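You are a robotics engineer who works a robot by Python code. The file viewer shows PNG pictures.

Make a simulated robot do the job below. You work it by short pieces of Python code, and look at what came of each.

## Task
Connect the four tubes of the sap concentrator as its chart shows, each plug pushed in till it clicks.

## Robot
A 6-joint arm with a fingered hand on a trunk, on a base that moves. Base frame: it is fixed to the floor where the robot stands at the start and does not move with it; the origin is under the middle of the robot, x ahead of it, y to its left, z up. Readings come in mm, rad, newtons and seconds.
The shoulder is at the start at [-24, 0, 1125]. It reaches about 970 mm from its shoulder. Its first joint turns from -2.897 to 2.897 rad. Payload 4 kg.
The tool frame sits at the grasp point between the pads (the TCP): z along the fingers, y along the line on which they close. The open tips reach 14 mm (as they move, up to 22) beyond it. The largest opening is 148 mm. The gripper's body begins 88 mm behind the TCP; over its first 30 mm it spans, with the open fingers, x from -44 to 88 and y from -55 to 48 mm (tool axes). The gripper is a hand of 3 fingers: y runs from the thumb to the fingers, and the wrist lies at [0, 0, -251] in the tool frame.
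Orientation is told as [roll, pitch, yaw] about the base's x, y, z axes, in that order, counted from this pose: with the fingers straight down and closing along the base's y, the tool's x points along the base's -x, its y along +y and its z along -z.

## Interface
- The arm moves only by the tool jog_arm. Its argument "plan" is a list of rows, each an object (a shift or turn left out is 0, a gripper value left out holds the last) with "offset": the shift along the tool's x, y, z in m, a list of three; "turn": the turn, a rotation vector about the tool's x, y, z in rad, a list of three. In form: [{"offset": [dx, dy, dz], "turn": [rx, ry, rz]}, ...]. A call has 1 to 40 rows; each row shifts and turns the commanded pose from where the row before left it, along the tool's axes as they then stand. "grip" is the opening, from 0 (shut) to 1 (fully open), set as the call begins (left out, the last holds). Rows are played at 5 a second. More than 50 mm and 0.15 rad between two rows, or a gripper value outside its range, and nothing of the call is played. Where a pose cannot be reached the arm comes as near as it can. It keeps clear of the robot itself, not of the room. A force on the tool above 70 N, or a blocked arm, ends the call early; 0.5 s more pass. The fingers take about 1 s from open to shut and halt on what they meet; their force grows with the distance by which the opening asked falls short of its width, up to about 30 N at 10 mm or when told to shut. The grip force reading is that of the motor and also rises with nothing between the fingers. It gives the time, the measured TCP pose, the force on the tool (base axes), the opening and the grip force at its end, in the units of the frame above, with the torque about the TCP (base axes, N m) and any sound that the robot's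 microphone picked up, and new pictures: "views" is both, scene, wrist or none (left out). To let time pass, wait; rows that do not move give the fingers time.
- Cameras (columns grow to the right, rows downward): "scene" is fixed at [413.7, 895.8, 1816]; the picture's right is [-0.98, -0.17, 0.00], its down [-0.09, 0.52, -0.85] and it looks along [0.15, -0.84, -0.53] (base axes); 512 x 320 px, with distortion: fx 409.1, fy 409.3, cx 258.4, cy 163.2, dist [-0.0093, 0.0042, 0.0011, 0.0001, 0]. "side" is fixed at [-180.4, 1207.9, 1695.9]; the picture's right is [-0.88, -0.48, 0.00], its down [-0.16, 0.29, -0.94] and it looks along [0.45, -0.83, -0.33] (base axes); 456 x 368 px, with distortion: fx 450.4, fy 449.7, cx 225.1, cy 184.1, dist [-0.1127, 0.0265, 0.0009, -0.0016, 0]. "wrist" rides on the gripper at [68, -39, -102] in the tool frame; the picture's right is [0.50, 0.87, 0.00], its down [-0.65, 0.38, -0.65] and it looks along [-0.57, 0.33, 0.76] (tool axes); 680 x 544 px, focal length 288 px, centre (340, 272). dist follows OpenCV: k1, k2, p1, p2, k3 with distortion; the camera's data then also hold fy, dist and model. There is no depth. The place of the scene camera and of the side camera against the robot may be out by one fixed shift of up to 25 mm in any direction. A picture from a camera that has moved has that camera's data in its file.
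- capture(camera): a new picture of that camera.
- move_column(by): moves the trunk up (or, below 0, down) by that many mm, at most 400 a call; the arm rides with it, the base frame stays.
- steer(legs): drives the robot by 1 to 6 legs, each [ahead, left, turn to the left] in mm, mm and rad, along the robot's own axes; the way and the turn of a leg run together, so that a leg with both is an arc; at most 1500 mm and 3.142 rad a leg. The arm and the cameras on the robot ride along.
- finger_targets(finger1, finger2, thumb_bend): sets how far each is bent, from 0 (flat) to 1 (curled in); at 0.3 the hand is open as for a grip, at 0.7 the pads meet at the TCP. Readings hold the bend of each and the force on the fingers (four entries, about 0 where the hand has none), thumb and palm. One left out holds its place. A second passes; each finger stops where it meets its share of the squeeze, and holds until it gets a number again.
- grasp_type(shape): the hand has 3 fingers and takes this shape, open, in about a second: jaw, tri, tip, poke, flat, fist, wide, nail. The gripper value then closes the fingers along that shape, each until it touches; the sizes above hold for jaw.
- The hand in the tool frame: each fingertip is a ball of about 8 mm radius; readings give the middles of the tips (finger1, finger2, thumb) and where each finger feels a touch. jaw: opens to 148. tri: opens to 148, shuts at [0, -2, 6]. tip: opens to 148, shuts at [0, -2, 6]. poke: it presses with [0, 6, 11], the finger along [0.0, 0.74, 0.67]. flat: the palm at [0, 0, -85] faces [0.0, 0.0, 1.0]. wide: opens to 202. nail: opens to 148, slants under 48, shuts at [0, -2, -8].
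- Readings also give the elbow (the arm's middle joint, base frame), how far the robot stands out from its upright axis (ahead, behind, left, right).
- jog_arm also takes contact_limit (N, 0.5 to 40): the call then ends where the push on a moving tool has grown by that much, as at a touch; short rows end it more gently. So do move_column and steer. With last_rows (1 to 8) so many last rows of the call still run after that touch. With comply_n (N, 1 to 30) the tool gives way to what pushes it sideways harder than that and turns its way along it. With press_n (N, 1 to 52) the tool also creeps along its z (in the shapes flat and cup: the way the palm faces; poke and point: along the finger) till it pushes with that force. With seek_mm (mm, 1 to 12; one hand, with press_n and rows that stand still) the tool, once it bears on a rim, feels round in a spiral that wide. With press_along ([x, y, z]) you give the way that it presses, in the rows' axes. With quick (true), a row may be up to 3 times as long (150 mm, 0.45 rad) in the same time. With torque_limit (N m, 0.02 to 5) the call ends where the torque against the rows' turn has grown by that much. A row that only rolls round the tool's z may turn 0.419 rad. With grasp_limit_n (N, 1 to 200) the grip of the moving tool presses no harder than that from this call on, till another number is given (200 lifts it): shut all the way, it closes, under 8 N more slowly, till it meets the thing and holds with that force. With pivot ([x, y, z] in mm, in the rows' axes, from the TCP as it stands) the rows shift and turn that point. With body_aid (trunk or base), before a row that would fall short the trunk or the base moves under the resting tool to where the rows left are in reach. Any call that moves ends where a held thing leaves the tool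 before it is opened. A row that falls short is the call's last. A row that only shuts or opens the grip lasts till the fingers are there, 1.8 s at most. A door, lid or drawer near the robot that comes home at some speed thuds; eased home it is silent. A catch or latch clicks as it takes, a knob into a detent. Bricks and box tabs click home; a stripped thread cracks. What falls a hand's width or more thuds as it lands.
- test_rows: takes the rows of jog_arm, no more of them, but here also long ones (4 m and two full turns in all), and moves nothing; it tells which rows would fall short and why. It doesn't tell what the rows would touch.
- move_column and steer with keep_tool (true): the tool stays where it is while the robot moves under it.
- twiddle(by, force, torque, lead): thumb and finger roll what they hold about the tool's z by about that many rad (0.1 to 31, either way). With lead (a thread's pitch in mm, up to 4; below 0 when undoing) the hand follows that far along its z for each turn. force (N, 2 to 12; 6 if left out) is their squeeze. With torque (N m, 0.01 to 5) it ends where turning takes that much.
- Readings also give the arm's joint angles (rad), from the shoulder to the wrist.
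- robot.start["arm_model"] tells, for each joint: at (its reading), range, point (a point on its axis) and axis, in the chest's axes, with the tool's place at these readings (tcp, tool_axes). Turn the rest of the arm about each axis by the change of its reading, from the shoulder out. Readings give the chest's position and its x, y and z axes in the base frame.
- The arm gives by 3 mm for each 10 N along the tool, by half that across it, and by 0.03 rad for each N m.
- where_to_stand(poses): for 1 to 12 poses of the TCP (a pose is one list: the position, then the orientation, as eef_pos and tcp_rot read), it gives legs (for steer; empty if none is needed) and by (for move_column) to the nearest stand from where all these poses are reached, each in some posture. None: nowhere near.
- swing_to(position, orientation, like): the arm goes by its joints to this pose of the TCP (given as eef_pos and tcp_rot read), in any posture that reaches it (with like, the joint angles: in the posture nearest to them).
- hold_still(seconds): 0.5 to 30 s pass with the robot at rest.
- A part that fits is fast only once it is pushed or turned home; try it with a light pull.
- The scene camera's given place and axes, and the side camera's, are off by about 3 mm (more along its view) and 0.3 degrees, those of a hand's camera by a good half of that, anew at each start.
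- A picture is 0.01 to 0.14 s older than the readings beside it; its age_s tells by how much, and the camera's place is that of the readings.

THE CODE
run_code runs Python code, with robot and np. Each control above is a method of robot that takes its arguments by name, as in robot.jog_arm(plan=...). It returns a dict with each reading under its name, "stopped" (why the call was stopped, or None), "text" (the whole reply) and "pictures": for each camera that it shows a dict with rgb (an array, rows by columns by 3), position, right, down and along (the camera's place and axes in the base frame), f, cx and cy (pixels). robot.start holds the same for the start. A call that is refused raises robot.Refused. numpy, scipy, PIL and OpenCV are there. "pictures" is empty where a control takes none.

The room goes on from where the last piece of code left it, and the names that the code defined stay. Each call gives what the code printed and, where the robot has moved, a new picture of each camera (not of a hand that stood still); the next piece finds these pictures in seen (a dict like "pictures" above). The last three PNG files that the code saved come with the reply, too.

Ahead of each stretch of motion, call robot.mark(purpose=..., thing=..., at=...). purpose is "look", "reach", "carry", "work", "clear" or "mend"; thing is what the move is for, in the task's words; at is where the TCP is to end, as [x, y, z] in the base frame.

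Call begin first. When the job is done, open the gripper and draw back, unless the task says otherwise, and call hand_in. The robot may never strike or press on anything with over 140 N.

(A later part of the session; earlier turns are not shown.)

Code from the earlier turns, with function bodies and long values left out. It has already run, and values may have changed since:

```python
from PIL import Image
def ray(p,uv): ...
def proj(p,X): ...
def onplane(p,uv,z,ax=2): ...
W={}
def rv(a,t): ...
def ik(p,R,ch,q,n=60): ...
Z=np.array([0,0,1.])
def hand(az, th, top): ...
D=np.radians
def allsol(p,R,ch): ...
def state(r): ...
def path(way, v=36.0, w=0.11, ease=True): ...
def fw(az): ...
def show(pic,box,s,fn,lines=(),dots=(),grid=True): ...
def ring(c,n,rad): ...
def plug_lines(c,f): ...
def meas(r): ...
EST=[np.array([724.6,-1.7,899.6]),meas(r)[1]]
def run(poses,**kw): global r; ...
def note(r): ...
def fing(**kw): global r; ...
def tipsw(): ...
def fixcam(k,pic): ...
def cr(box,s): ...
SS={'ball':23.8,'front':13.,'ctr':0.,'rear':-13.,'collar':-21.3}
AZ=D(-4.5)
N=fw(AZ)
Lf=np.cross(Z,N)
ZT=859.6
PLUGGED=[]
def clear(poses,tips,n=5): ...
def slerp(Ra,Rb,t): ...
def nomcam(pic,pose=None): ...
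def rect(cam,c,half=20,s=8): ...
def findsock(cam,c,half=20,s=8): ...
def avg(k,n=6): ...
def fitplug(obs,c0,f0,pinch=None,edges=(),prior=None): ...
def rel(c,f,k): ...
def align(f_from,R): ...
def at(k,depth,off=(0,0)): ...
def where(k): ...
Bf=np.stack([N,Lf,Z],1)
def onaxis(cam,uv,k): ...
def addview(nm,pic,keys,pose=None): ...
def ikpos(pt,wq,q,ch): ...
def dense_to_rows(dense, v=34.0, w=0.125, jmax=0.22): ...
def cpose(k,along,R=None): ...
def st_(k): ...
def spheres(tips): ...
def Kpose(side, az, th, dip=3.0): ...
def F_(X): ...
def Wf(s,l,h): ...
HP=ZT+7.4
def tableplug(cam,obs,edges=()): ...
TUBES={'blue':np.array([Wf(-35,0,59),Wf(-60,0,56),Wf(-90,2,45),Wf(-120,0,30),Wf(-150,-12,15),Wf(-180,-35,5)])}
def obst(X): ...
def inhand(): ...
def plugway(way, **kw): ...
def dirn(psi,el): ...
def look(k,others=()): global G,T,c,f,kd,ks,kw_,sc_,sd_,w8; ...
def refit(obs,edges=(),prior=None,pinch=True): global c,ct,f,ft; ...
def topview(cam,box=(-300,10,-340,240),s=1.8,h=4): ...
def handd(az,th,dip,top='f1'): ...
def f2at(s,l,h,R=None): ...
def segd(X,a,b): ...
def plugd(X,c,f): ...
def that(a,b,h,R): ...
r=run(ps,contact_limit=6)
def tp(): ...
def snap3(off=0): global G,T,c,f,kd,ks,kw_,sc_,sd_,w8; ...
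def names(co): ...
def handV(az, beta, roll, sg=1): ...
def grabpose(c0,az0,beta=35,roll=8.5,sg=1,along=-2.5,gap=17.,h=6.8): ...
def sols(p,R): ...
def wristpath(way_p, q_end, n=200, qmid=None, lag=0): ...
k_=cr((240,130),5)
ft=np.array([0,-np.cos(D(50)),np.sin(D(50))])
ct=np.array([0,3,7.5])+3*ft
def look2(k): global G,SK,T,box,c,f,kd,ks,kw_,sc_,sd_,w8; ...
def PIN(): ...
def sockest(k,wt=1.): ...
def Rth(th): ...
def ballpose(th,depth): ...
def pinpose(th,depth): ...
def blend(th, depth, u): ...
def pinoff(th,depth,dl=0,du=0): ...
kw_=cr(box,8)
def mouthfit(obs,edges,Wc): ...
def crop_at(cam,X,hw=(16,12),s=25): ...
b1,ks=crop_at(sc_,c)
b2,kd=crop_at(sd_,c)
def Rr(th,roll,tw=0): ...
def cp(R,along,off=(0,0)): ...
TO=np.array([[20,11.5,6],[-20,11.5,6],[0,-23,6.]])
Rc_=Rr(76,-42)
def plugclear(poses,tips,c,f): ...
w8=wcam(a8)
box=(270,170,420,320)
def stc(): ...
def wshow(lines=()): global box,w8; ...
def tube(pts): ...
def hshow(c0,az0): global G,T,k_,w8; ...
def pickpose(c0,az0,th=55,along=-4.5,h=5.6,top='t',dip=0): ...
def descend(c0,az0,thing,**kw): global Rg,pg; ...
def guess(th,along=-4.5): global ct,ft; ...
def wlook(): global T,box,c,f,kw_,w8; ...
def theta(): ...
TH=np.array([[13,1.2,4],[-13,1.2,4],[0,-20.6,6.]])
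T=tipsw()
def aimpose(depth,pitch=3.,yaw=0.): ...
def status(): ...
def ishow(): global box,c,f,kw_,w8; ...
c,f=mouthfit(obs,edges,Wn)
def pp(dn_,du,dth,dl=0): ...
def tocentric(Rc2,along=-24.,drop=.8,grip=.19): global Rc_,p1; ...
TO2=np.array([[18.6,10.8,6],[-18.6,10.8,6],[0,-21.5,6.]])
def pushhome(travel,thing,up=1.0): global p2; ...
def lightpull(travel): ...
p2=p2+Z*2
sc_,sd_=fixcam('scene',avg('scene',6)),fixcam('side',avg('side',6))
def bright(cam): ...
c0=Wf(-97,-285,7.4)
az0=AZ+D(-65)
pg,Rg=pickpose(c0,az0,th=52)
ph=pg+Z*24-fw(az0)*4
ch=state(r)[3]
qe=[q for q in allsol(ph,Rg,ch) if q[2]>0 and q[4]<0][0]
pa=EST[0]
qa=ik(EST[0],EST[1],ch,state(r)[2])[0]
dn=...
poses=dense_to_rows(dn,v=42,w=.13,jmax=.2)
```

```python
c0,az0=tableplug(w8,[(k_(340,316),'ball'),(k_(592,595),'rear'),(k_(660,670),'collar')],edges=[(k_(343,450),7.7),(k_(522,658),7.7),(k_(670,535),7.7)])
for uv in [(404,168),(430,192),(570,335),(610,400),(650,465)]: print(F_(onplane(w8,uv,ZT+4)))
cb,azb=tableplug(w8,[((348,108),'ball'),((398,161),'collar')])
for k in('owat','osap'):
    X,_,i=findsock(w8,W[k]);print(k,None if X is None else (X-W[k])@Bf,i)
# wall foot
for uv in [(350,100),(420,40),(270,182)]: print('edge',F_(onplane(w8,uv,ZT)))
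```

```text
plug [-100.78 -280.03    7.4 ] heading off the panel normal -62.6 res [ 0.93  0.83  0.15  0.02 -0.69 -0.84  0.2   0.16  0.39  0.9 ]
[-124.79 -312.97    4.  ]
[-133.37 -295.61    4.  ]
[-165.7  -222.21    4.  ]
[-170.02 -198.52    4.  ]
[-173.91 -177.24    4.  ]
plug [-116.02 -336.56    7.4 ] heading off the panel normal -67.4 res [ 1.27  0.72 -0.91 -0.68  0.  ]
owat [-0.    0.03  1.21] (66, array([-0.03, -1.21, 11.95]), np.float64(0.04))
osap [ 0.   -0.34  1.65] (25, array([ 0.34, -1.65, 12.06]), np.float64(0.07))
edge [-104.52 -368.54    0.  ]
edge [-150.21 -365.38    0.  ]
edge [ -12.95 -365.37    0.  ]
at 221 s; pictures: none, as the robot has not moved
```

```python
descend(c0,az0,'red tube right plug',th=52,h=4.8,along=-4.5)
def pinch(th):
    global T
    fing(finger1=.79,finger2=.79);tp()
    t=r['fingertips'];
    if t[0][0]-t[1][0]<25.5: print('CHECK');return
    fing(finger1=.79,finger2=.79);tp();T=tipsw();guess(th-4);wlook()
hshow(c0,az0)
```

```text
[[-120.0, -284.5, 7.7], [-87.2, -266.9, 8.8], [-94.6, -291.2, 30.5]] [1.2, -0.7, 7.5] [0.63, 0.64, 0.63] [1.2, 2.7, 0.0, 0.0, 0.0, 0.0] [[18.8, 9.1, 6.3], [-18.4, 8.5, 5.0], [-0.7, -19.8, 6.1]] ['touch: [[20.5, 15.7, 10.9], [-20.3, 16.3, 11.2], -]']
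along [-4.94 -5.44 12.73] across [ 19.13 -18.08  -0.38]
at 223 s; pictures: scene, wrist, side, a.png
```

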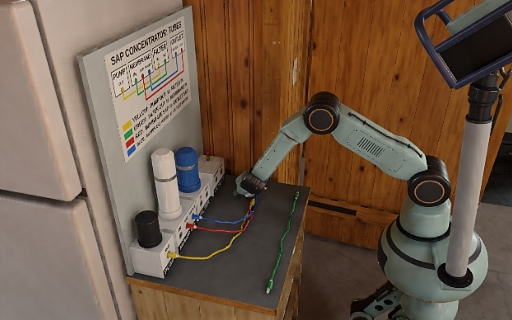

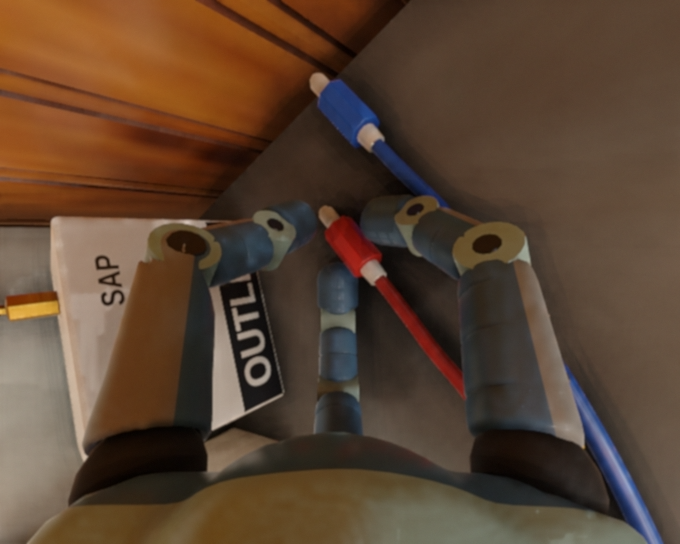

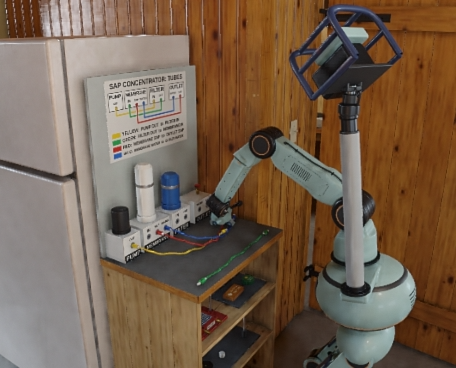

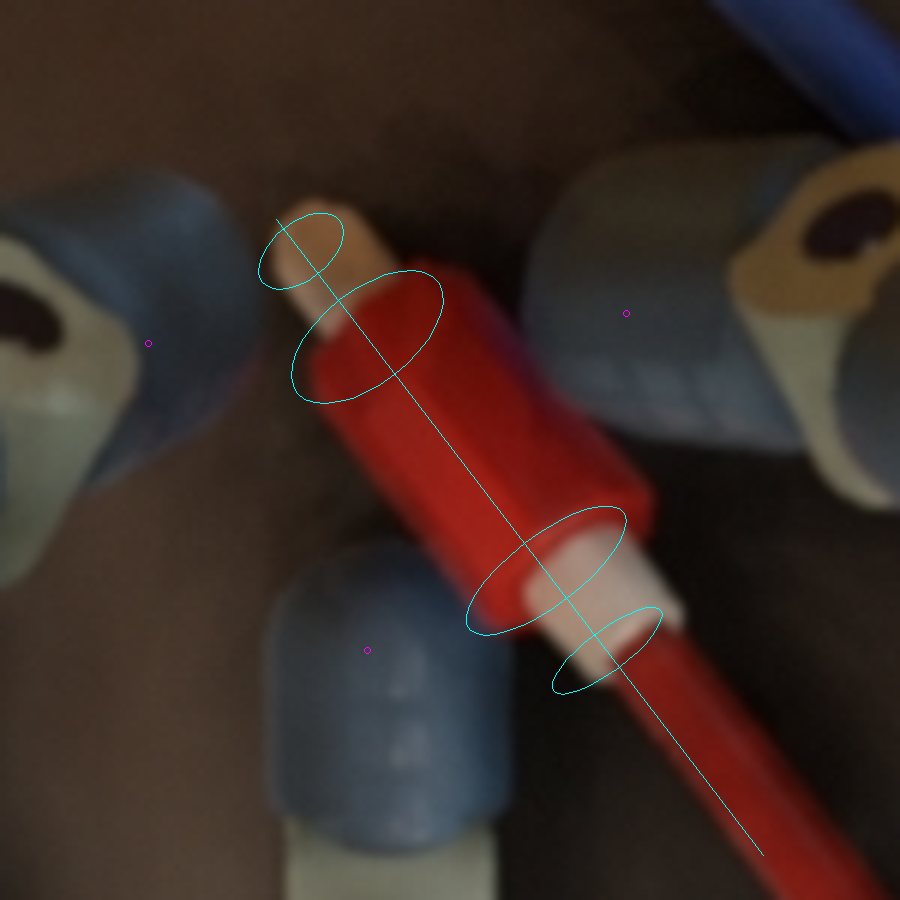

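```python
pinch(52)
ROLL=-25;K='osap';Ri=Rth(46);pe=W[K]+N*(-13-28)-Ri@ct
qe=[q for q in allsol(pe,Ri,ch) if q[2]>0 and q[4]<0][0]
pa=EST[0];qa=ik(EST[0],EST[1],ch,state(r)[2])[0]
Ro=rv(fw(AZ+D(-60)),D(-8))@hand(AZ+D(-60),D(55),'t');po=Wf(-72,-328,42)-Ro@ct;qo=[q for q in allsol(po,Ro,ch) if q[2]>0 and q[4]<0][0]
print(qa,qo,qe)
dn=wristpath(([pa,Wf(-98,-286,28),po,Wf(-64,-318,55),Wf(-56,-301,62),pe],[0,.1,.38,.66,.88,1]),qe[3:],qmid=[(.35,qo[3:]),(.9,qe[3:]+[.05,-.02,-.01])])
poses=dense_to_rows(dn,v=16,w=.10,jmax=.17);TUBES.pop('red');print(len(poses),clear(poses[1:],TH))
for p_,R_ in poses:
    f_=R_@ft;print(F_(p_+R_@ct).round(0),np.degrees([np.arctan2(f_@Lf,f_@N),np.arcsin(f_[2])]).round(0),clear([(p_,R_)],TH,2))
```

```text
[[-114.6, -283.3, 10.6], [-90.9, -270.8, 10.8], [-94.2, -290.7, 28.0]] [-0.6, -0.3, 0.5] [0.68, 0.69, 0.63] [8.4, 8.4, 0.0, 0.0, 0.0, 0.0] [[14.0, 3.7, 4.2], [-12.7, 3.7, 3.9], [-0.7, -19.8, 6.1]] ['mean force: [0.34, -0.08, 2.18]', 'touch: [[7.7, 4.7, 2.9], [-8.1, 4.8, 2.5], -]']
[[-113.6, -282.9, 12.9], [-90.3, -270.1, 13.1], [-94.3, -292.1, 29.4]] [0.8, -0.3, -0.7] [0.69, 0.69, 0.63] [11.2, 11.1, 0.0, 0.1, 0.1, 0.1] [[13.0, 1.8, 3.0], [-13.6, 2.0, 2.2], [0.1, -21.7, 6.2]] ['mean force: [-0.08, -0.02, -0.12]', 'touch: [[7.5, 2.4, 3.3], [-8.1, 1.9, 3.4], -]']
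wrist 2.045044874567474
[ 0.07  0.83  1.65  1.58 -0.77  2.44] [ 0.13  0.85  1.51  1.63 -0.8   2.15] [ 0.31  0.7   1.75  0.3  -0.33  2.41]
17 [('tube blue', (14.1, 'f1dip')), ('table', (14.9, 'f2tip')), ('box', (18.7, 'thtip')), ('wall', (23.5, 'thtip')), ('valve', (54.8, 'thtip'))]
[ -99. -284.   17.] [-62.   4.] [('tube blue', (6.6, 'f1dip')), ('table', (7.9, 'f2tip'))]
[ -95. -291.   25.] [-61.   5.] [('tube blue', (14.1, 'f1dip')), ('table', (14.9, 'f2tip'))]
[ -89. -304.   31.] [-59.   6.] [('tube blue', (20.3, 'f1dip')), ('table', (20.6, 'f2tip'))]
[ -81. -317.   36.] [-59.   6.] [('tube blue', (23.7, 'f1dip')), ('table', (25.0, 'f2tip'))]
[ -73. -328.   42.] [-59.   7.] [('wall', (23.5, 'thtip')), ('table', (30.6, 'f2tip'))]
[ -68. -327.   45.] [-53.   8.] [('wall', (25.0, 'thtip')), ('table', (33.2, 'f2pip'))]
[ -66. -326.   47.] [-48.   8.] [('wall', (26.8, 'thtip')), ('table', (33.4, 'f2pip'))]
[ -64. -325.   48.] [-42.   8.] [('wall', (28.4, 'f1tip')), ('table', (33.6, 'f2pip'))]
[ -62. -324.   50.] [-37.   7.] [('wall', (28.4, 'f1tip')), ('table', (34.0, 'f2pip'))]
[ -61. -323.   51.] [-31.   6.] [('wall', (28.6, 'f1tip')), ('table', (34.6, 'f2pip'))]
[ -59. -321.   52.] [-26.   5.] [('wall', (28.6, 'f1dip')), ('table', (35.5, 'f2pip'))]
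[ -57. -319.   53.] [-21.   4.] [('wall', (25.6, 'f1pip')), ('box', (35.8, 'thtip'))]
[ -56. -315.   55.] [-15.   3.] [('wall', (24.1, 'f1pip')), ('box', (34.0, 'thtip'))]
[ -54. -310.   57.] [-10.   1.] [('wall', (24.0, 'f1pip')), ('box', (32.2, 'thtip'))]
[ -52. -304.   58.] [-5. -1.] [('wall', (25.4, 'f1pip')), ('box', (29.6, 'thtip'))]
[ -46. -299.   58.] [-2. -2.] [('box', (23.5, 'thtip')), ('wall', (27.7, 'f1pip'))]
[ -41. -297.   58.] [-1. -2.] [('box', (18.7, 'thtip')), ('wall', (28.9, 'f1pip'))]
at 225 s; pictures: scene, wrist, side, a.png
```

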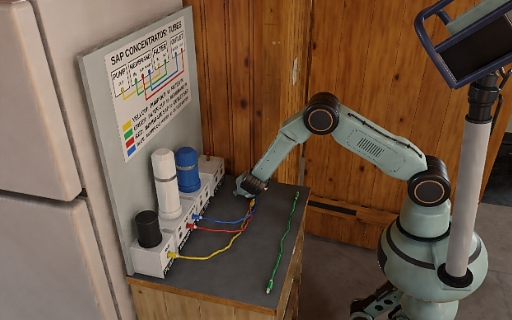

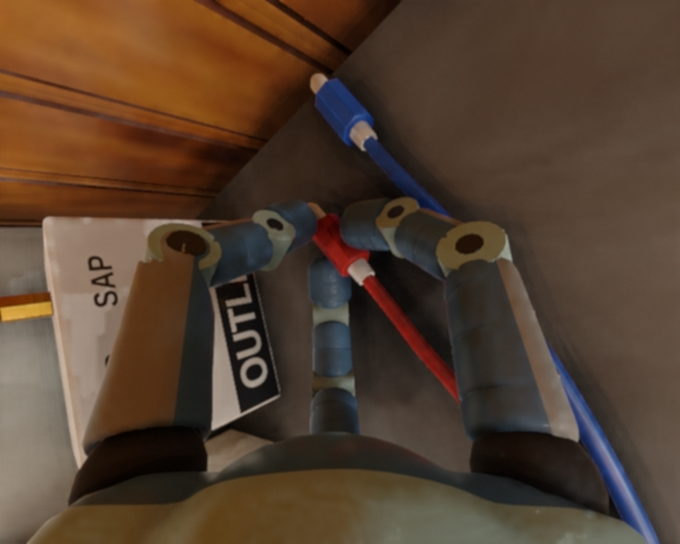

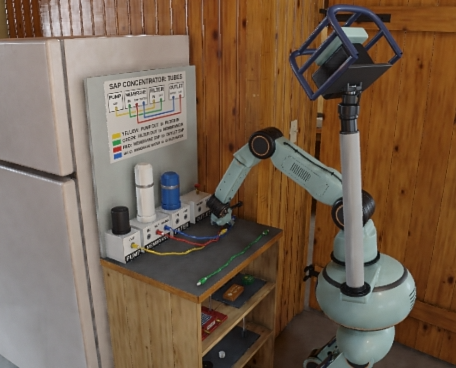

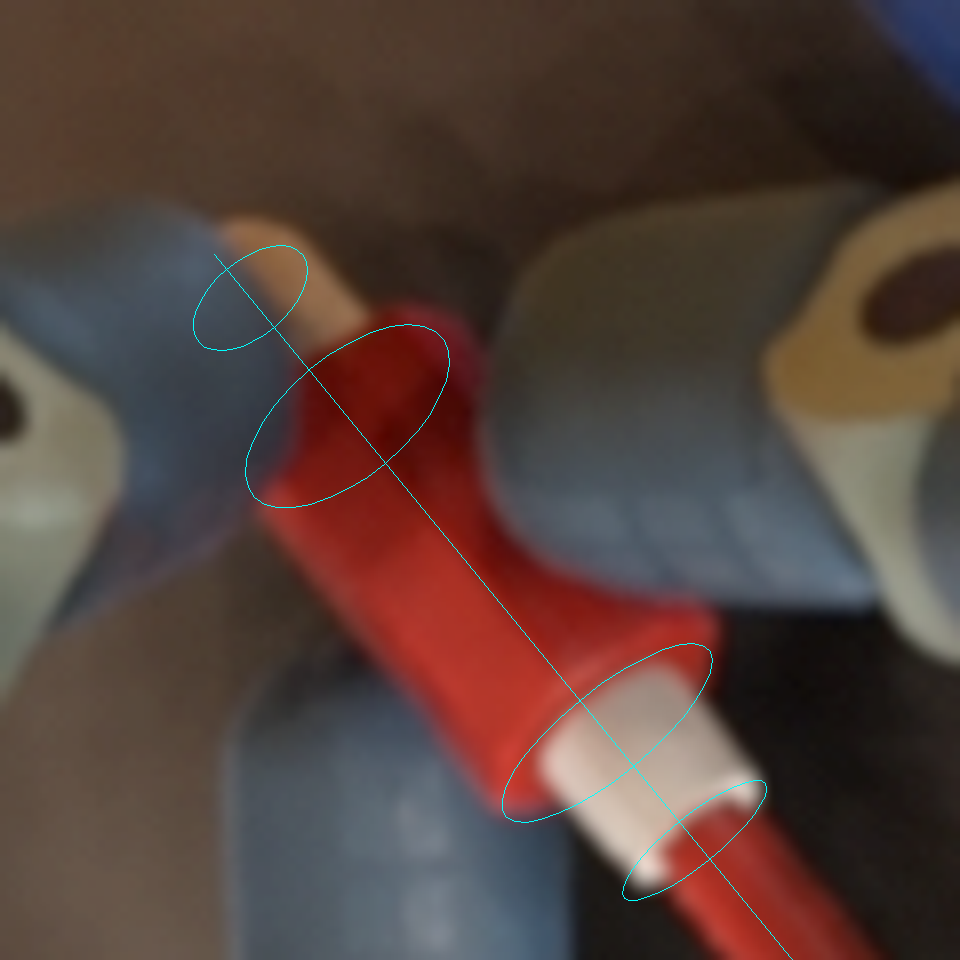

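```python
ct=ct+ft*1.5;poses[-1]=(poses[-1][0]-N*1.5,poses[-1][1])
robot.mark(purpose='carry',thing='red tube right plug to OUTLET SAP',at=[float(x) for x in pe])
run(poses+[poses[-1]]);tp();look2('osap');print(r['joint angles'])
```

```text
[[-49.0, -308.8, 61.1], [-45.7, -284.7, 53.3], [-29.5, -290.9, 70.4]] [-0.6, -0.6, -0.6] [0.69, 0.7, 0.63] [11.2, 11.2, 0.0, 0.0, 0.1, 0.0] [[12.0, 4.7, 3.4], [-13.2, 0.2, 3.6], [-0.3, -20.3, 6.3]] ['touch: [[7.5, 4.0, 3.7], [-7.7, 1.9, 3.0], -]']
wrist 2.2413945357554788
osap [0.   1.03 0.23] (20, array([-1.03, -0.23, 12.08]), np.float64(0.03))
scene 0.8158935546875
side 0.8209958206203916
[0.309, 0.695, 0.0, 1.765, 0.297, -0.34, 2.417]
at 230 s; pictures: scene, wrist, side, a.png, b.png, c.png
```

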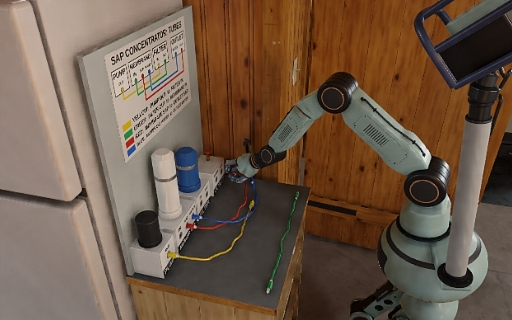

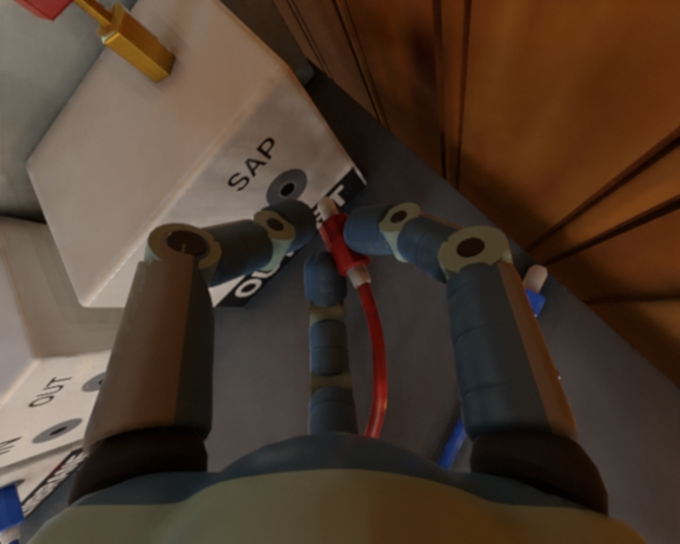

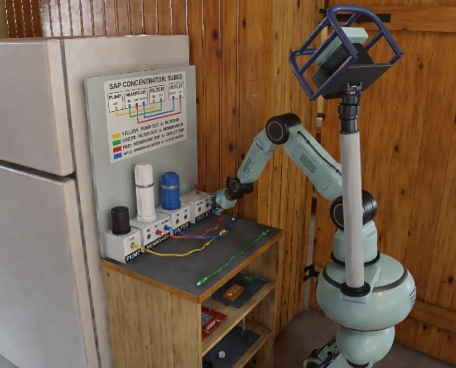

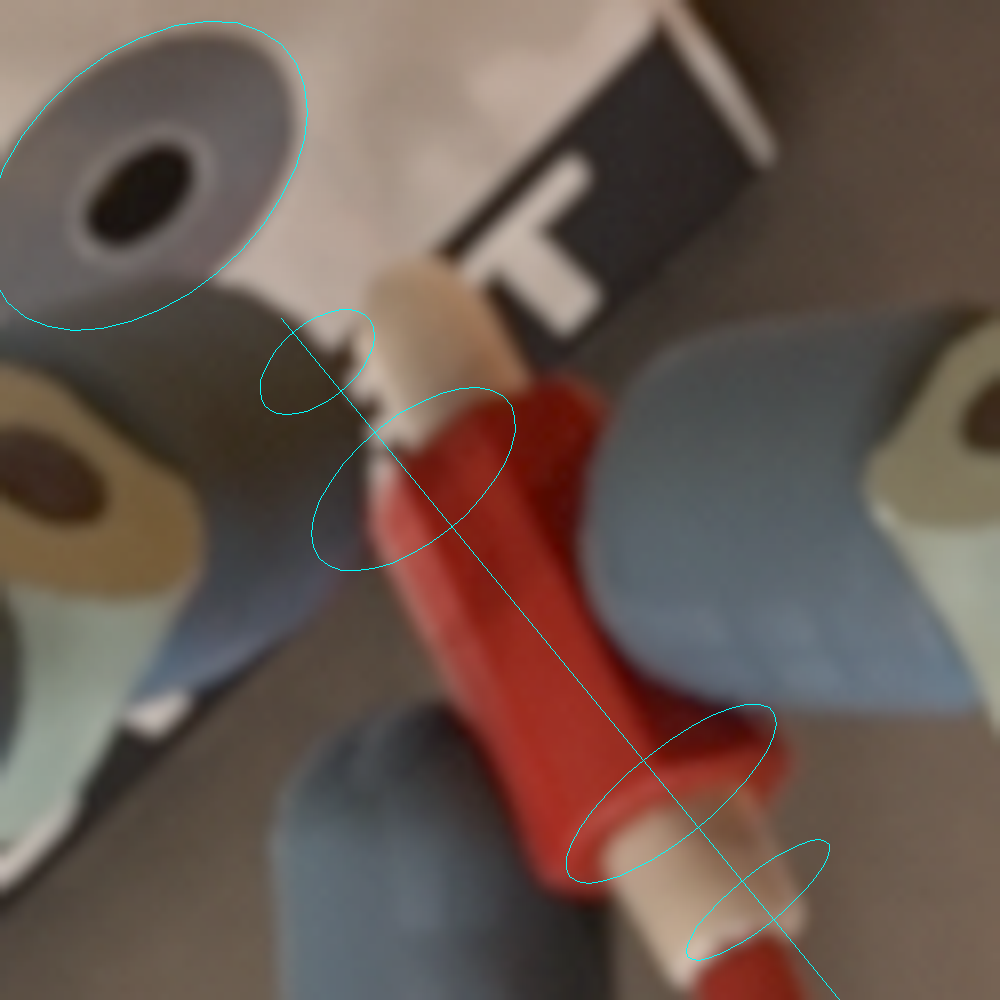

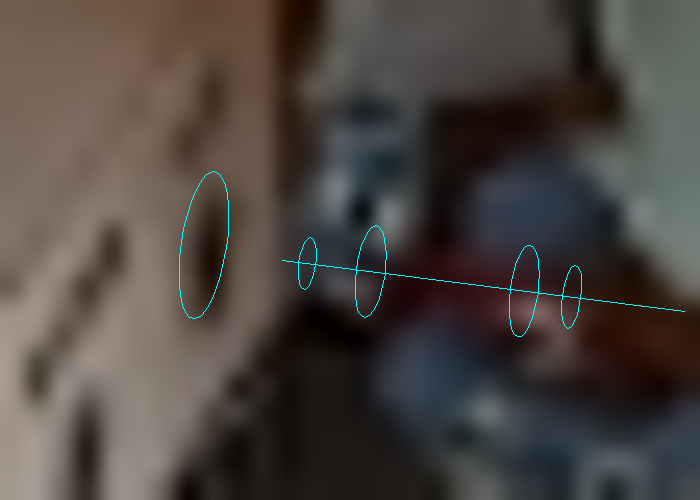

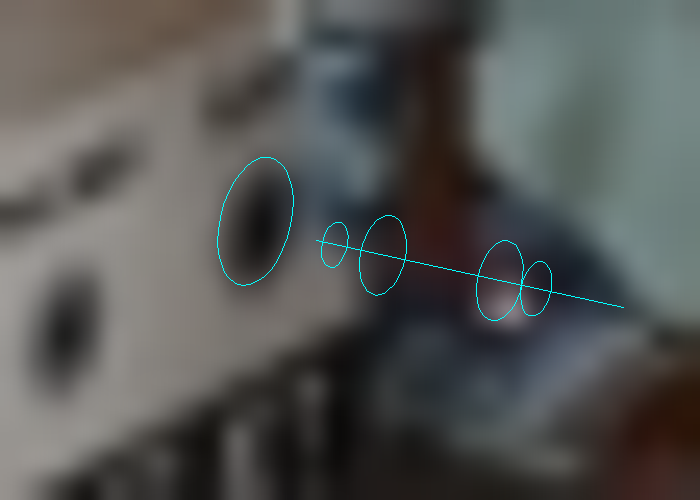

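```python
import inspect
print(SS,HP,box)
print(ct,ft,theta())
show(w8,box,8,'a.png',plug_lines(c,f))
```

```text
{'ball': 23.8, 'front': 13.0, 'ctr': 0.0, 'rear': -13.0, 'collar': -21.3, 'cm': -17.0} 867.0 (270, 165, 395, 290)
[-0.3  -1.86  7.81] [ 0.   -0.67  0.74] 48.00000000000001
at 230 s; pictures: a.png
```

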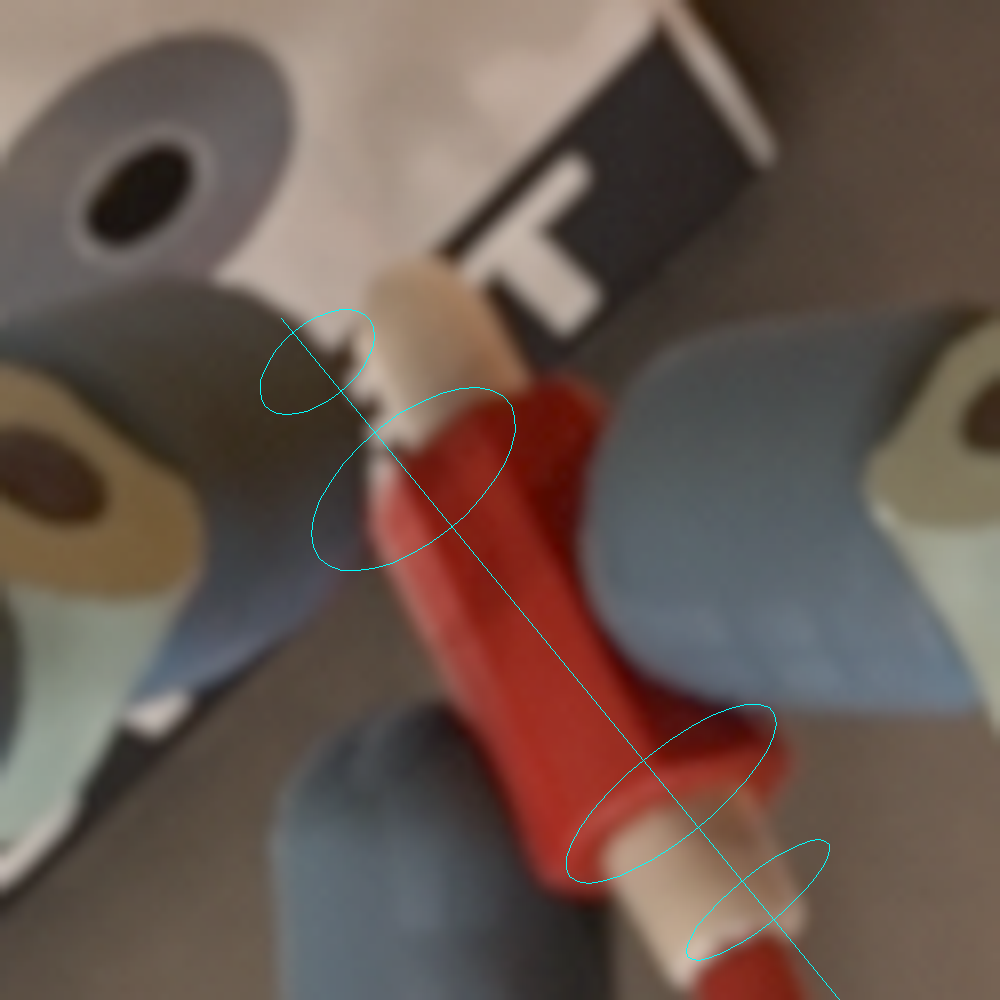

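```python
for cam,fn in((sc_,'b.png'),(sd_,'c.png')):
    u,v=proj(cam,c+f*15)[0].round().astype(int);b=(u-14,v-10,u+14,v+10);show(cam,b,25,fn,plug_lines(c,f)+[ring(W[K],N,12)])
```

```text
at 230 s; pictures: b.png, c.png
```

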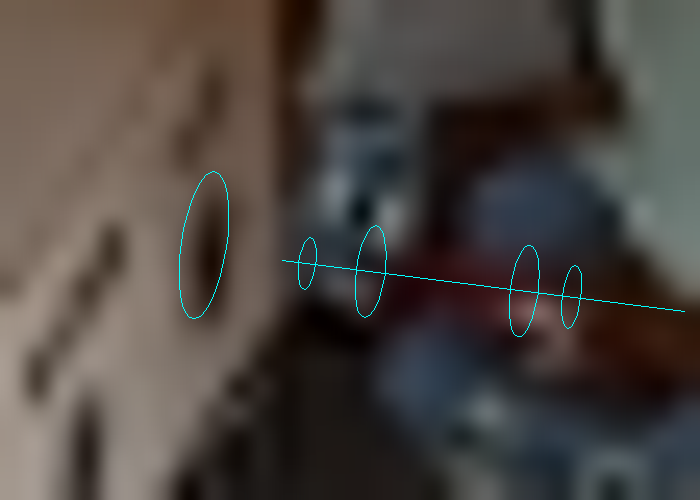

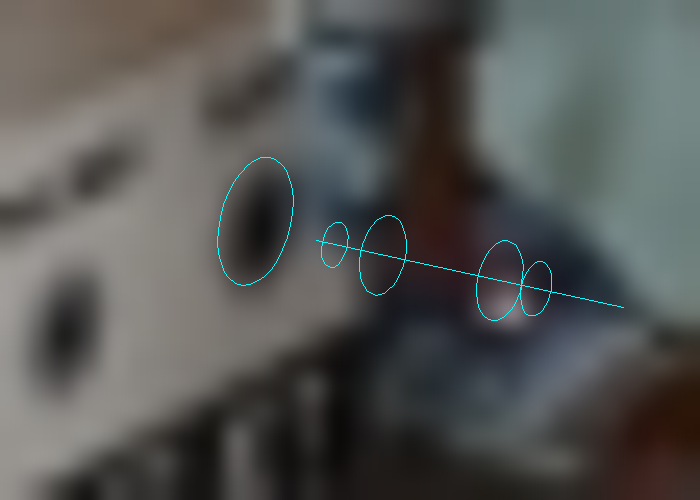

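```python
ct_old,ft_old=ct.copy(),ft.copy()
refit([(w8,kw_(420,310),'ball',.7),(w8,kw_(487,465),'front',1.),(w8,kw_(665,820),'rear',1.),(w8,kw_(742,950),'collar',1.),(sc_,ks(545,335),'cm',.8),(sd_,kd(510,315),'cm',.8)],
      edges=[(w8,kw_(370,520),7.7,.3),(w8,kw_(545,880),7.7,.3),(w8,kw_(793,750),7.7,.3),(w8,kw_(603,405),7.7,.3)])
rel(c,f,K);print(theta())
Wn=sockest(K);print((Wn-W[K])@Bf)
show(w8,box,8,'a.png',plug_lines(c,f)+[ring(Wn,N,11.8)])
print(r['wrist_force'],r['finger forces'],r['fingertips'],r['touch'])
```

```text
plug [ 775.78 -438.34  915.98] az -17.3 el -1.4 sd [0.47 0.17 1.04] [0.61 1.73] res [-0.94  0.91 -0.1  -1.08  0.9   0.46 -0.74 -0.02  0.13 -1.2   0.21 -0.83  0.4   0.24  0.51 -0.78  0.5   0.52  0.54  0.95]
tool [0.23 0.35 8.59] [ 0.19 -0.59  0.78] along [-3.28 -8.23] off-chord 1.1
tip: depth -14.8 left -7.7 up -2.7 | yaw -12.8 pitch -1.4
52.873709236348596
[0.04 1.04 0.19]
[-0.6, -0.6, -0.6] [11.2, 11.2, 0.0, 0.0, 0.1, 0.0] [[12.0, 4.7, 3.4], [-13.2, 0.2, 3.6], [-0.3, -20.3, 6.3]] [[7.5, 4.0, 3.7], [-7.7, 1.9, 3.0], None]
at 230 s; pictures: a.png
```

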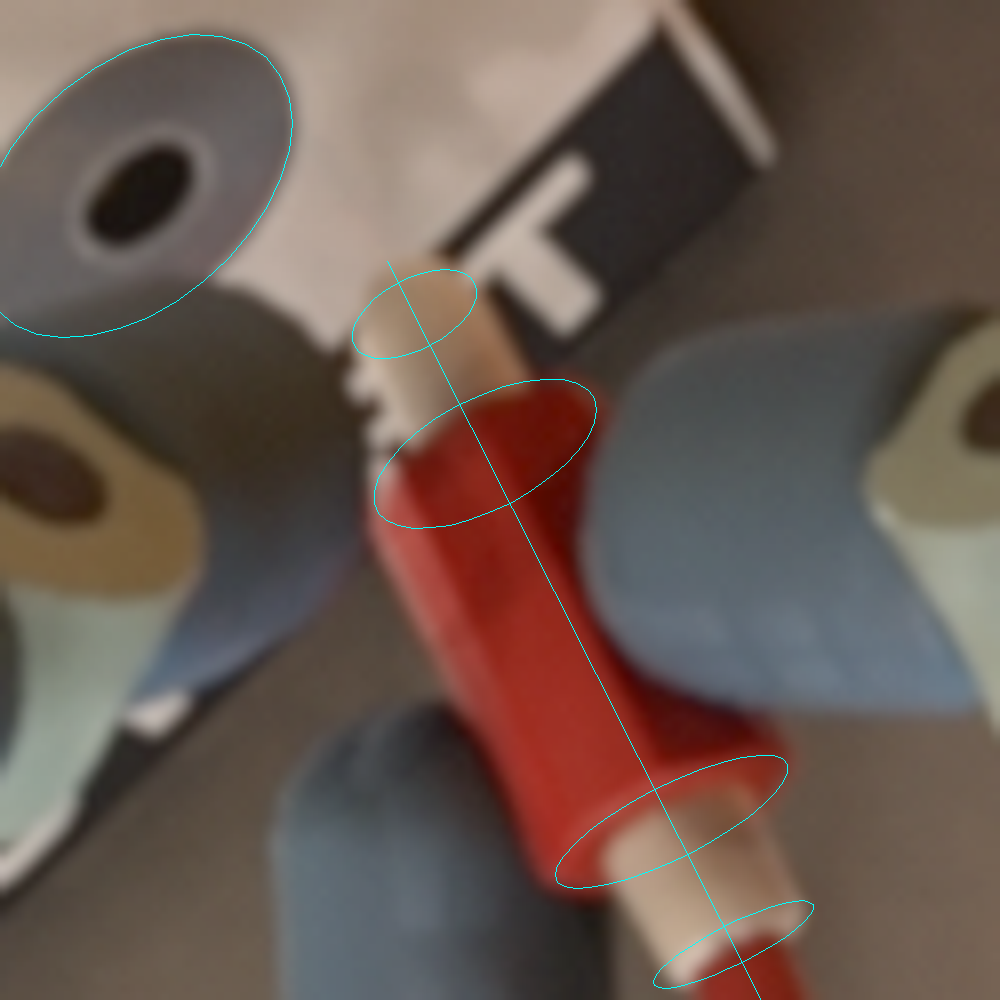

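```python
f_m,R_m=f.copy(),EST[1].copy()
tips=r['fingertips']
print('now',clear([tuple(EST)],tips))
for d in(-4,0,6,10):
    pa=aimpose(d,0,1.5)
    print(d,clear([pa],tips,6), ik(pa[0],pa[1],ch,np.array(state(r)[2]))[0].round(2))
print(TUBES.keys())
```

```text
now [('box', (20.3, 'thtip')), ('wall', (29.1, 'f1pip')), ('table', (42.1, 'f2pip')), ('valve', (56.4, 'thtip')), ('tube blue', (61.6, 'f2pip'))]
-4 [('box', (12.7, 'thtip')), ('wall', (18.1, 'f1pip')), ('table', (43.1, 'f2pip')), ('valve', (49.2, 'thtip')), ('tube blue', (58.2, 'f2pip')), ('tube yel', (105.9, 'f2pip'))] [ 0.4   0.72  1.73 -0.5  -0.39  2.97]
0 [('box', (8.7, 'thtip')), ('wall', (17.8, 'f1pip')), ('table', (43.1, 'f2pip')), ('valve', (45.2, 'thtip')), ('tube blue', (60.8, 'f2pip')), ('tube yel', (108.1, 'f2prox'))] [ 0.4   0.72  1.72 -0.5  -0.38  2.97]
6 [('box', (2.7, 'thtip')), ('wall', (17.4, 'f1pip')), ('valve', (39.2, 'thtip')), ('table', (43.1, 'f2pip')), ('tube blue', (64.8, 'f2pip')), ('board', (110.7, 'thtip'))] [ 0.4   0.73  1.7  -0.51 -0.37  2.99]
10 [('box', (-1.3, 'thtip')), ('wall', (17.0, 'f1pip')), ('valve', (35.3, 'thtip')), ('table', (43.1, 'f2pip')), ('tube blue', (67.6, 'f2pip')), ('board', (106.7, 'thtip'))] [ 0.39  0.74  1.68 -0.52 -0.36  2.99]
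dict_keys(['blue', 'yel'])
at 230 s; pictures: none, as the robot has not moved
```

```python
print([j['range'] for j in robot.start['arm_model']['joints']] if 'joints' in robot.start['arm_model'] else robot.start['arm_model'])
def aimroll(depth,pitch,yaw,dr):
    p_,R_=aimpose(depth,pitch,yaw);fd=dirn(yaw,pitch);R2=rv(fd,D(dr))@R_
    return Wn+N*(depth-4.2)-R2@(ct+23.8*ft),R2
qn=np.array(state(r)[2])
for dr in(0,-5,-10,-15,5):
  for yaw in (1.5,-2):
    pa=aimroll(7,0,yaw,dr)
    print(dr,yaw,clear([pa],tips,4), ik(pa[0],pa[1],ch,qn)[0].round(2))
Wn_=Wn
for th_,ro in((77,-25),(77,-35),(70,-25)):
    R_=Rr(th_,ro);p_=cp(R_,-24);print(th_,ro,[x.round(2) for x in allsol(p_,R_,ch)],clear([(p_,R_),(cp(R_,-12),R_)],TO,4))
```

```text
{'at': [1.02817, -0.10524, 0.0, 1.41511, 0.11554, 1.76139, -2.57366], 'range': [[-2.86234, 2.86234], [-1.46608, 2.05949], [0.0, 0.0], [0.03491, 2.56563], [-2.86234, 2.86234], [-2.00713, 2.00713], [-3.00197, 3.00197]], 'point': [[30.0, 0.0, -167.5], [30.0, 0.0, 0.0], [23.9, 10.1, 111.7], [29.2, 1.3, 376.3], [79.3, -81.8, 441.6], [196.6, -276.2, 502.2], [205.8, -276.3, 432.8]], 'axis': [[0.0, 0.0, -1.0], [0.8564, 0.5164, 0.0], [0.0, 0.0, 0.0], [0.8564, 0.5164, 0.0], [0.4989, -0.8274, 0.258], [0.8353, 0.5384, 0.1114], [0.1323, -0.0003, -0.9912]], 'slides': [False, False, False, False, False, False, False], 'tcp': [229.7, -276.3, 253.8], 'tool_axes': [[-0.9912, -0.0007, -0.1323], [-0.0006, 1.0, -0.0003], [0.1323, -0.0003, -0.9912]]}
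0 1.5 [('box', (1.7, 'thtip')), ('wall', (17.3, 'f1pip')), ('valve', (38.2, 'thtip')), ('table', (43.1, 'f2pip'))] [ 0.39  0.73  1.69 -0.51 -0.36  2.99]
0 -2 [('box', (1.1, 'thtip')), ('wall', (21.5, 'f1pip')), ('valve', (37.7, 'thtip')), ('table', (43.0, 'f2pip'))] [ 0.37  0.73  1.7  -0.31 -0.34  2.85]
-5 1.5 [('box', (1.8, 'thtip')), ('wall', (20.1, 'f1pip')), ('valve', (38.4, 'thtip')), ('table', (40.0, 'f2pip'))] [ 0.37  0.73  1.71 -0.29 -0.37  2.72]
-5 -2 [('box', (1.1, 'thtip')), ('wall', (24.4, 'f1pip')), ('valve', (37.8, 'thtip')), ('table', (39.9, 'f2pip'))] [ 0.34  0.73  1.71 -0.09 -0.36  2.58]
-10 1.5 [('box', (1.8, 'thtip')), ('wall', (23.3, 'f1pip')), ('table', (36.9, 'f2pip')), ('valve', (38.6, 'thtip'))] [ 0.35  0.73  1.72 -0.08 -0.4   2.47]
-10 -2 [('box', (1.0, 'thtip')), ('wall', (27.5, 'f1pip')), ('table', (36.9, 'f2pip')), ('valve', (38.0, 'thtip'))] [ 0.32  0.73  1.72  0.11 -0.39  2.34]
-15 1.5 [('box', (1.8, 'thtip')), ('wall', (26.8, 'f1pip')), ('table', (34.0, 'f2pip')), ('valve', (38.8, 'thtip'))] [ 0.32  0.74  1.74  0.09 -0.44  2.26]
-15 -2 [('box', (1.0, 'thtip')), ('wall', (31.0, 'f1pip')), ('table', (34.0, 'f2pip')), ('valve', (38.1, 'thtip'))] [ 0.29  0.74  1.73  0.27 -0.44  2.14]
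5 1.5 [('box', (1.7, 'thtip')), ('wall', (9.2, 'cam')), ('valve', (38.1, 'thtip')), ('table', (46.2, 'f2pip'))] [ 0.42  0.74  1.67 -0.73 -0.38  3.25]
5 -2 [('box', (1.2, 'thtip')), ('wall', (14.2, 'cam')), ('valve', (37.6, 'thtip')), ('table', (46.2, 'f2pip'))] [ 0.39  0.73  1.69 -0.54 -0.35  3.13]
77 -25 [array([ 0.42,  0.91,  1.79,  2.86,  1.07, -0.3 ]), array([ 0.42,  0.91,  1.79, -0.28, -1.07,  2.84])] [('box', (-2.3, 'thtip')), ('wall', (12.4, 'f1pip')), ('table', (12.9, 'f2pip')), ('tube blue', (30.5, 'f2palm'))]
77 -35 [array([ 0.4 ,  0.91,  1.79,  2.92,  1.09, -0.5 ]), array([ 0.4 ,  0.91,  1.79, -0.22, -1.09,  2.64])] [('box', (-2.3, 'thtip')), ('table', (7.2, 'f2pip')), ('wall', (14.0, 'f1pip')), ('tube blue', (25.3, 'f2palm'))]
70 -25 [array([ 0.39,  0.85,  1.8 ,  2.93,  0.9 , -0.33]), array([ 0.39,  0.85,  1.8 , -0.21, -0.9 ,  2.81])] [('box', (-5.0, 'thtip')), ('wall', (15.1, 'f1pip')), ('table', (18.4, 'f2pip')), ('valve', (31.4, 'thtip'))]
at 230 s; pictures: none, as the robot has not moved
```

```python
goal=aimroll(-2.5,0,1.5,-8)
poses=path([tuple(EST),goal],v=5,w=.07)
print(len(poses),clear(poses,tips,3))
robot.mark(purpose='carry',thing='red tube plug',at=[float(x) for x in goal[0]])
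run(poses+[poses[-1]],contact_limit=4);status();ishow()
print(r['touch'],np.round(state(r)[2],2))
```

```text
7 [('box', (11.3, 'thtip')), ('wall', (22.8, 'f1pip')), ('table', (38.1, 'f2pip'))]
ball: depth -3.8 left -0.4 up 0.3 F [-0.05 -0.61 -1.1 ] [10.2, 10.0, 0.0, 0.0, 0.1, 0.0] [[12.5, 5.4, 2.9], [-12.3, -0.4, 1.8], [-0.3, -20.3, 6.3]] ['touch: [[6.8, 4.2, 4.1], [-8.1, 1.8, 3.6], -]']
wrist 3.6781412197231833
[[6.8, 4.2, 4.1], [-8.1, 1.8, 3.6], None] [ 0.36  0.72  1.76 -0.15 -0.41  2.56]
at 231 s; pictures: scene, wrist, side, a.png
```

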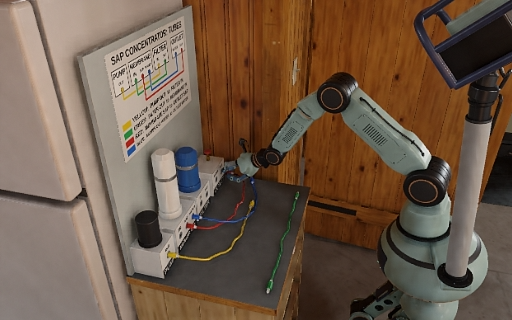

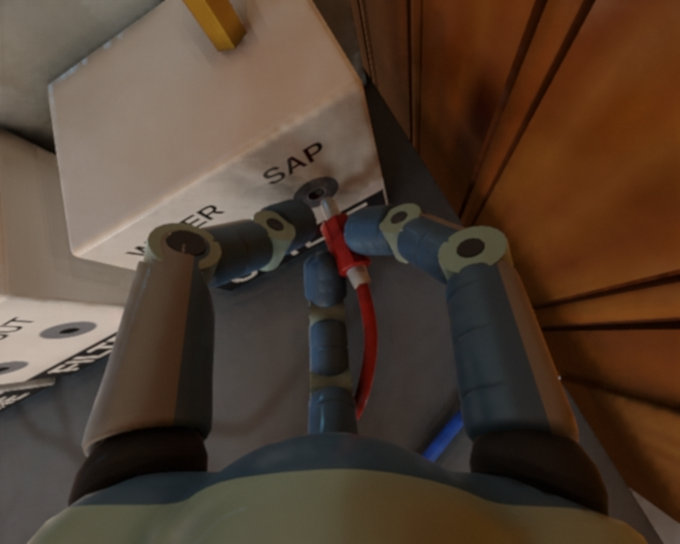

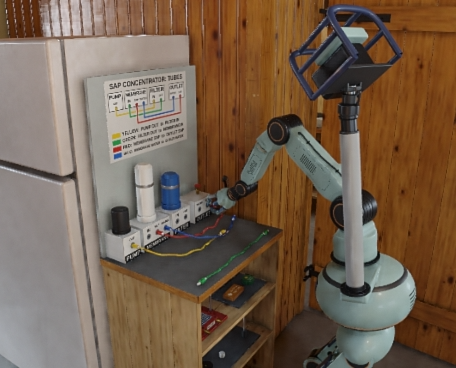

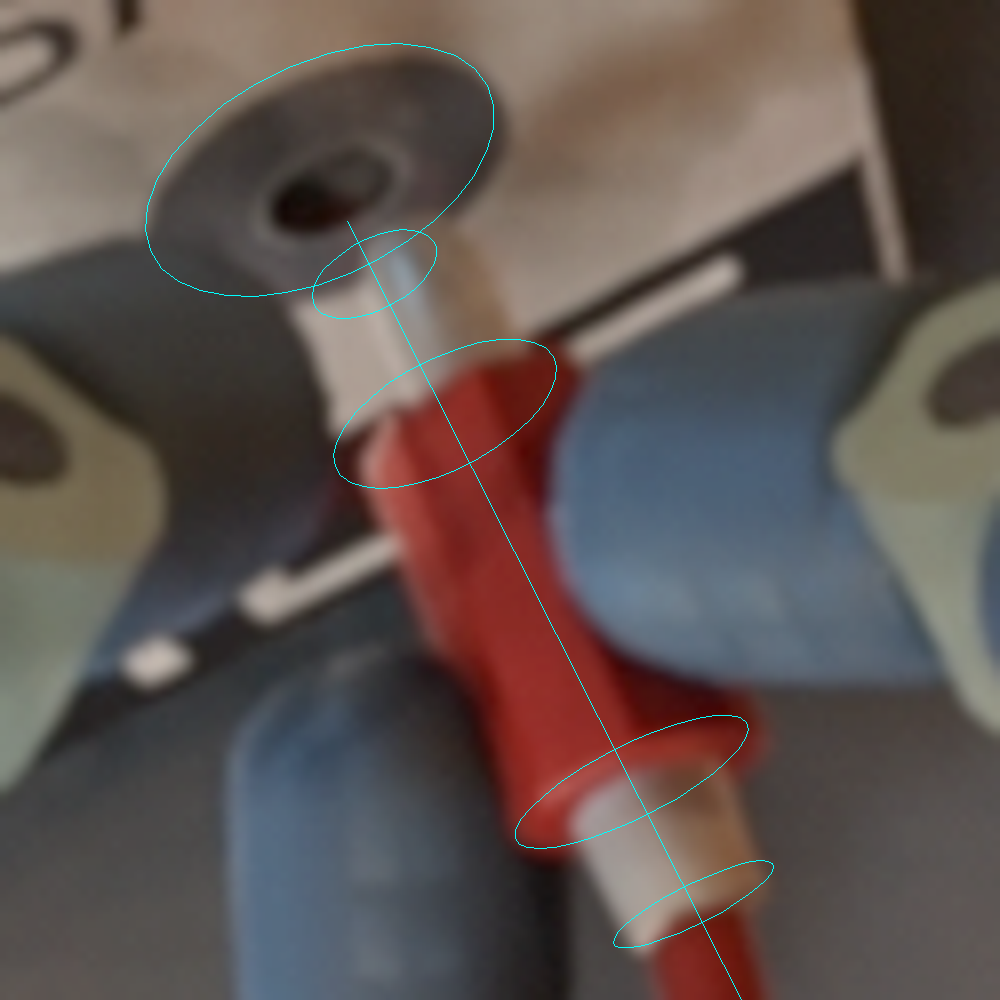

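```python
EST[:]=meas(r);c,f=inhand();T=tipsw()
refit([(w8,kw_(415,272),'ball',.7),(w8,kw_(468,410),'front',1.),(w8,kw_(642,785),'rear',1.),(w8,kw_(700,905),'collar',1.)],
      edges=[(w8,kw_(363,465),7.7,.3),(w8,kw_(520,850),7.7,.3),(w8,kw_(768,725),7.7,.3),(w8,kw_(580,365),7.7,.3)],prior=(1.5,.05))
rel(c,f,K);print(theta())
o,d=ray(w8,kw_(332,182));Wn2=o+d*((Wn-o)@d);print((Wn2-Wn)@Bf,(onplane_face(w8,kw_(332,182))-Wn)@Bf if 'onplane_face' in globals() else '')
B=(c+23.8*f-Wn2)@Bf;print('ball',B+[4.2,0,0])
show(w8,box,8,'a.png',plug_lines(c,f)+[ring(Wn2,N,11.8)])
```

```text
plug [ 785.89 -438.45  918.24] az -5.3 el -2.6 sd [0.41 0.13 0.91] [0.46 1.41] res [-1.16  0.19  0.55  0.37 -0.2  -0.51 -0.16  0.46 -0.73  0.98  1.06 -1.54 -0.3  -0.2   0.54  0.96 -0.21 -0.65 -0.08  0.71  0.98]
tool [0.92 1.11 8.67] [ 0.19 -0.54  0.82] along [-2.69 -7.69] off-chord 1.1
tip: depth -4.0 left -1.2 up -1.0 | yaw -0.8 pitch -2.6
56.40941103700764
[-0.39 -0.39 -0.29] 
ball [-3.66 -1.81 -0.75]
at 231 s; pictures: a.png
```

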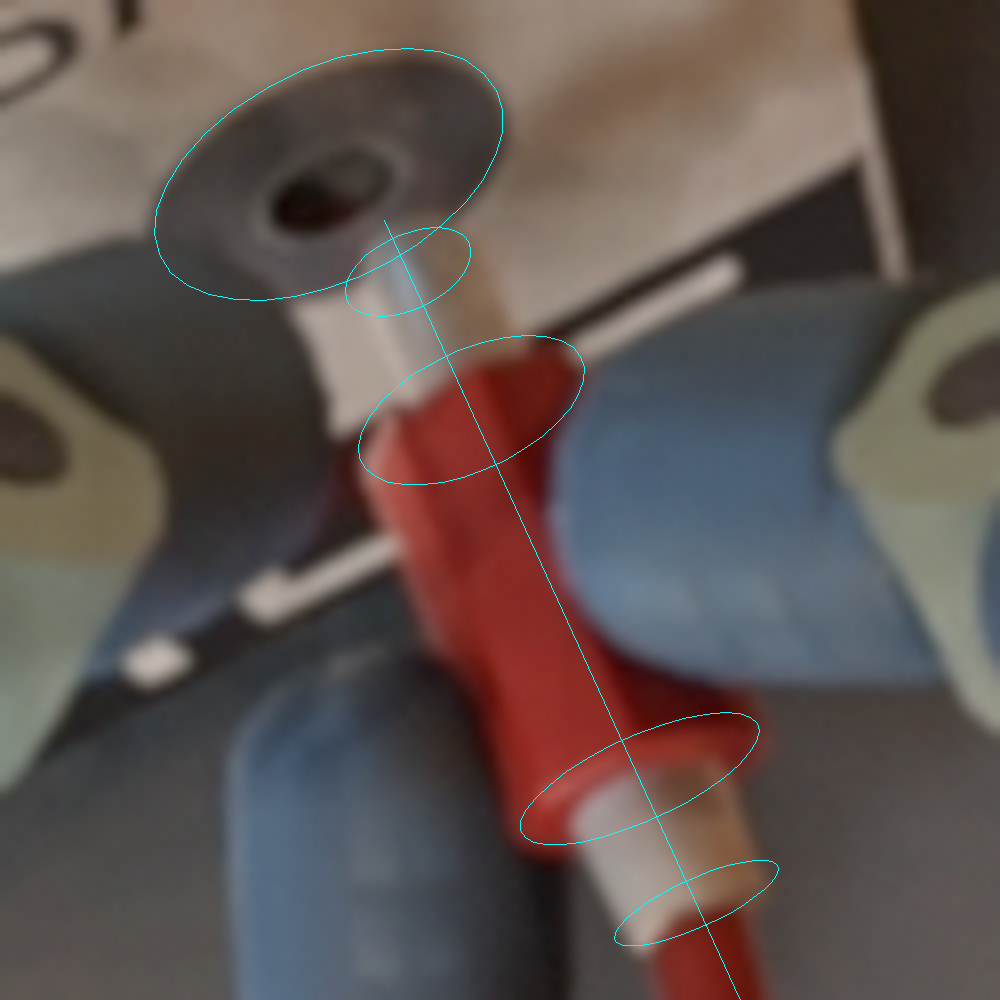

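```python
Wn=Wn2;f_m,R_m=f.copy(),EST[1].copy()
poses=[aimpose(d,-2,0) for d in(-2.5,-.5,1.5,3.5,5.5,7.5,9)]
print(clear(poses,r['fingertips'],3))
robot.mark(purpose='work',thing='red tube plug',at=[float(x) for x in poses[-1][0]])
run(poses,contact_limit=4.5);status();ishow()
```

```text
[('box', (0.3, 'thtip')), ('wall', (22.4, 'f1pip')), ('valve', (37.2, 'thtip'))]
ball: depth 3.1 left 0.1 up 0.5 F [ 0.6   0.05 -0.3 ] [0.0, 0.0, 0.1, 0.1, 0.0, 0.0] [[5.2, 3.6, -0.1], [-3.6, -1.0, -1.0], [-0.3, -20.3, 6.3]] ['stopped in row 6: the held thing left the tool; the commanded pose is now the measured one']
wrist 3.8061634948096885
at 233 s; pictures: scene, wrist, side, a.png
```

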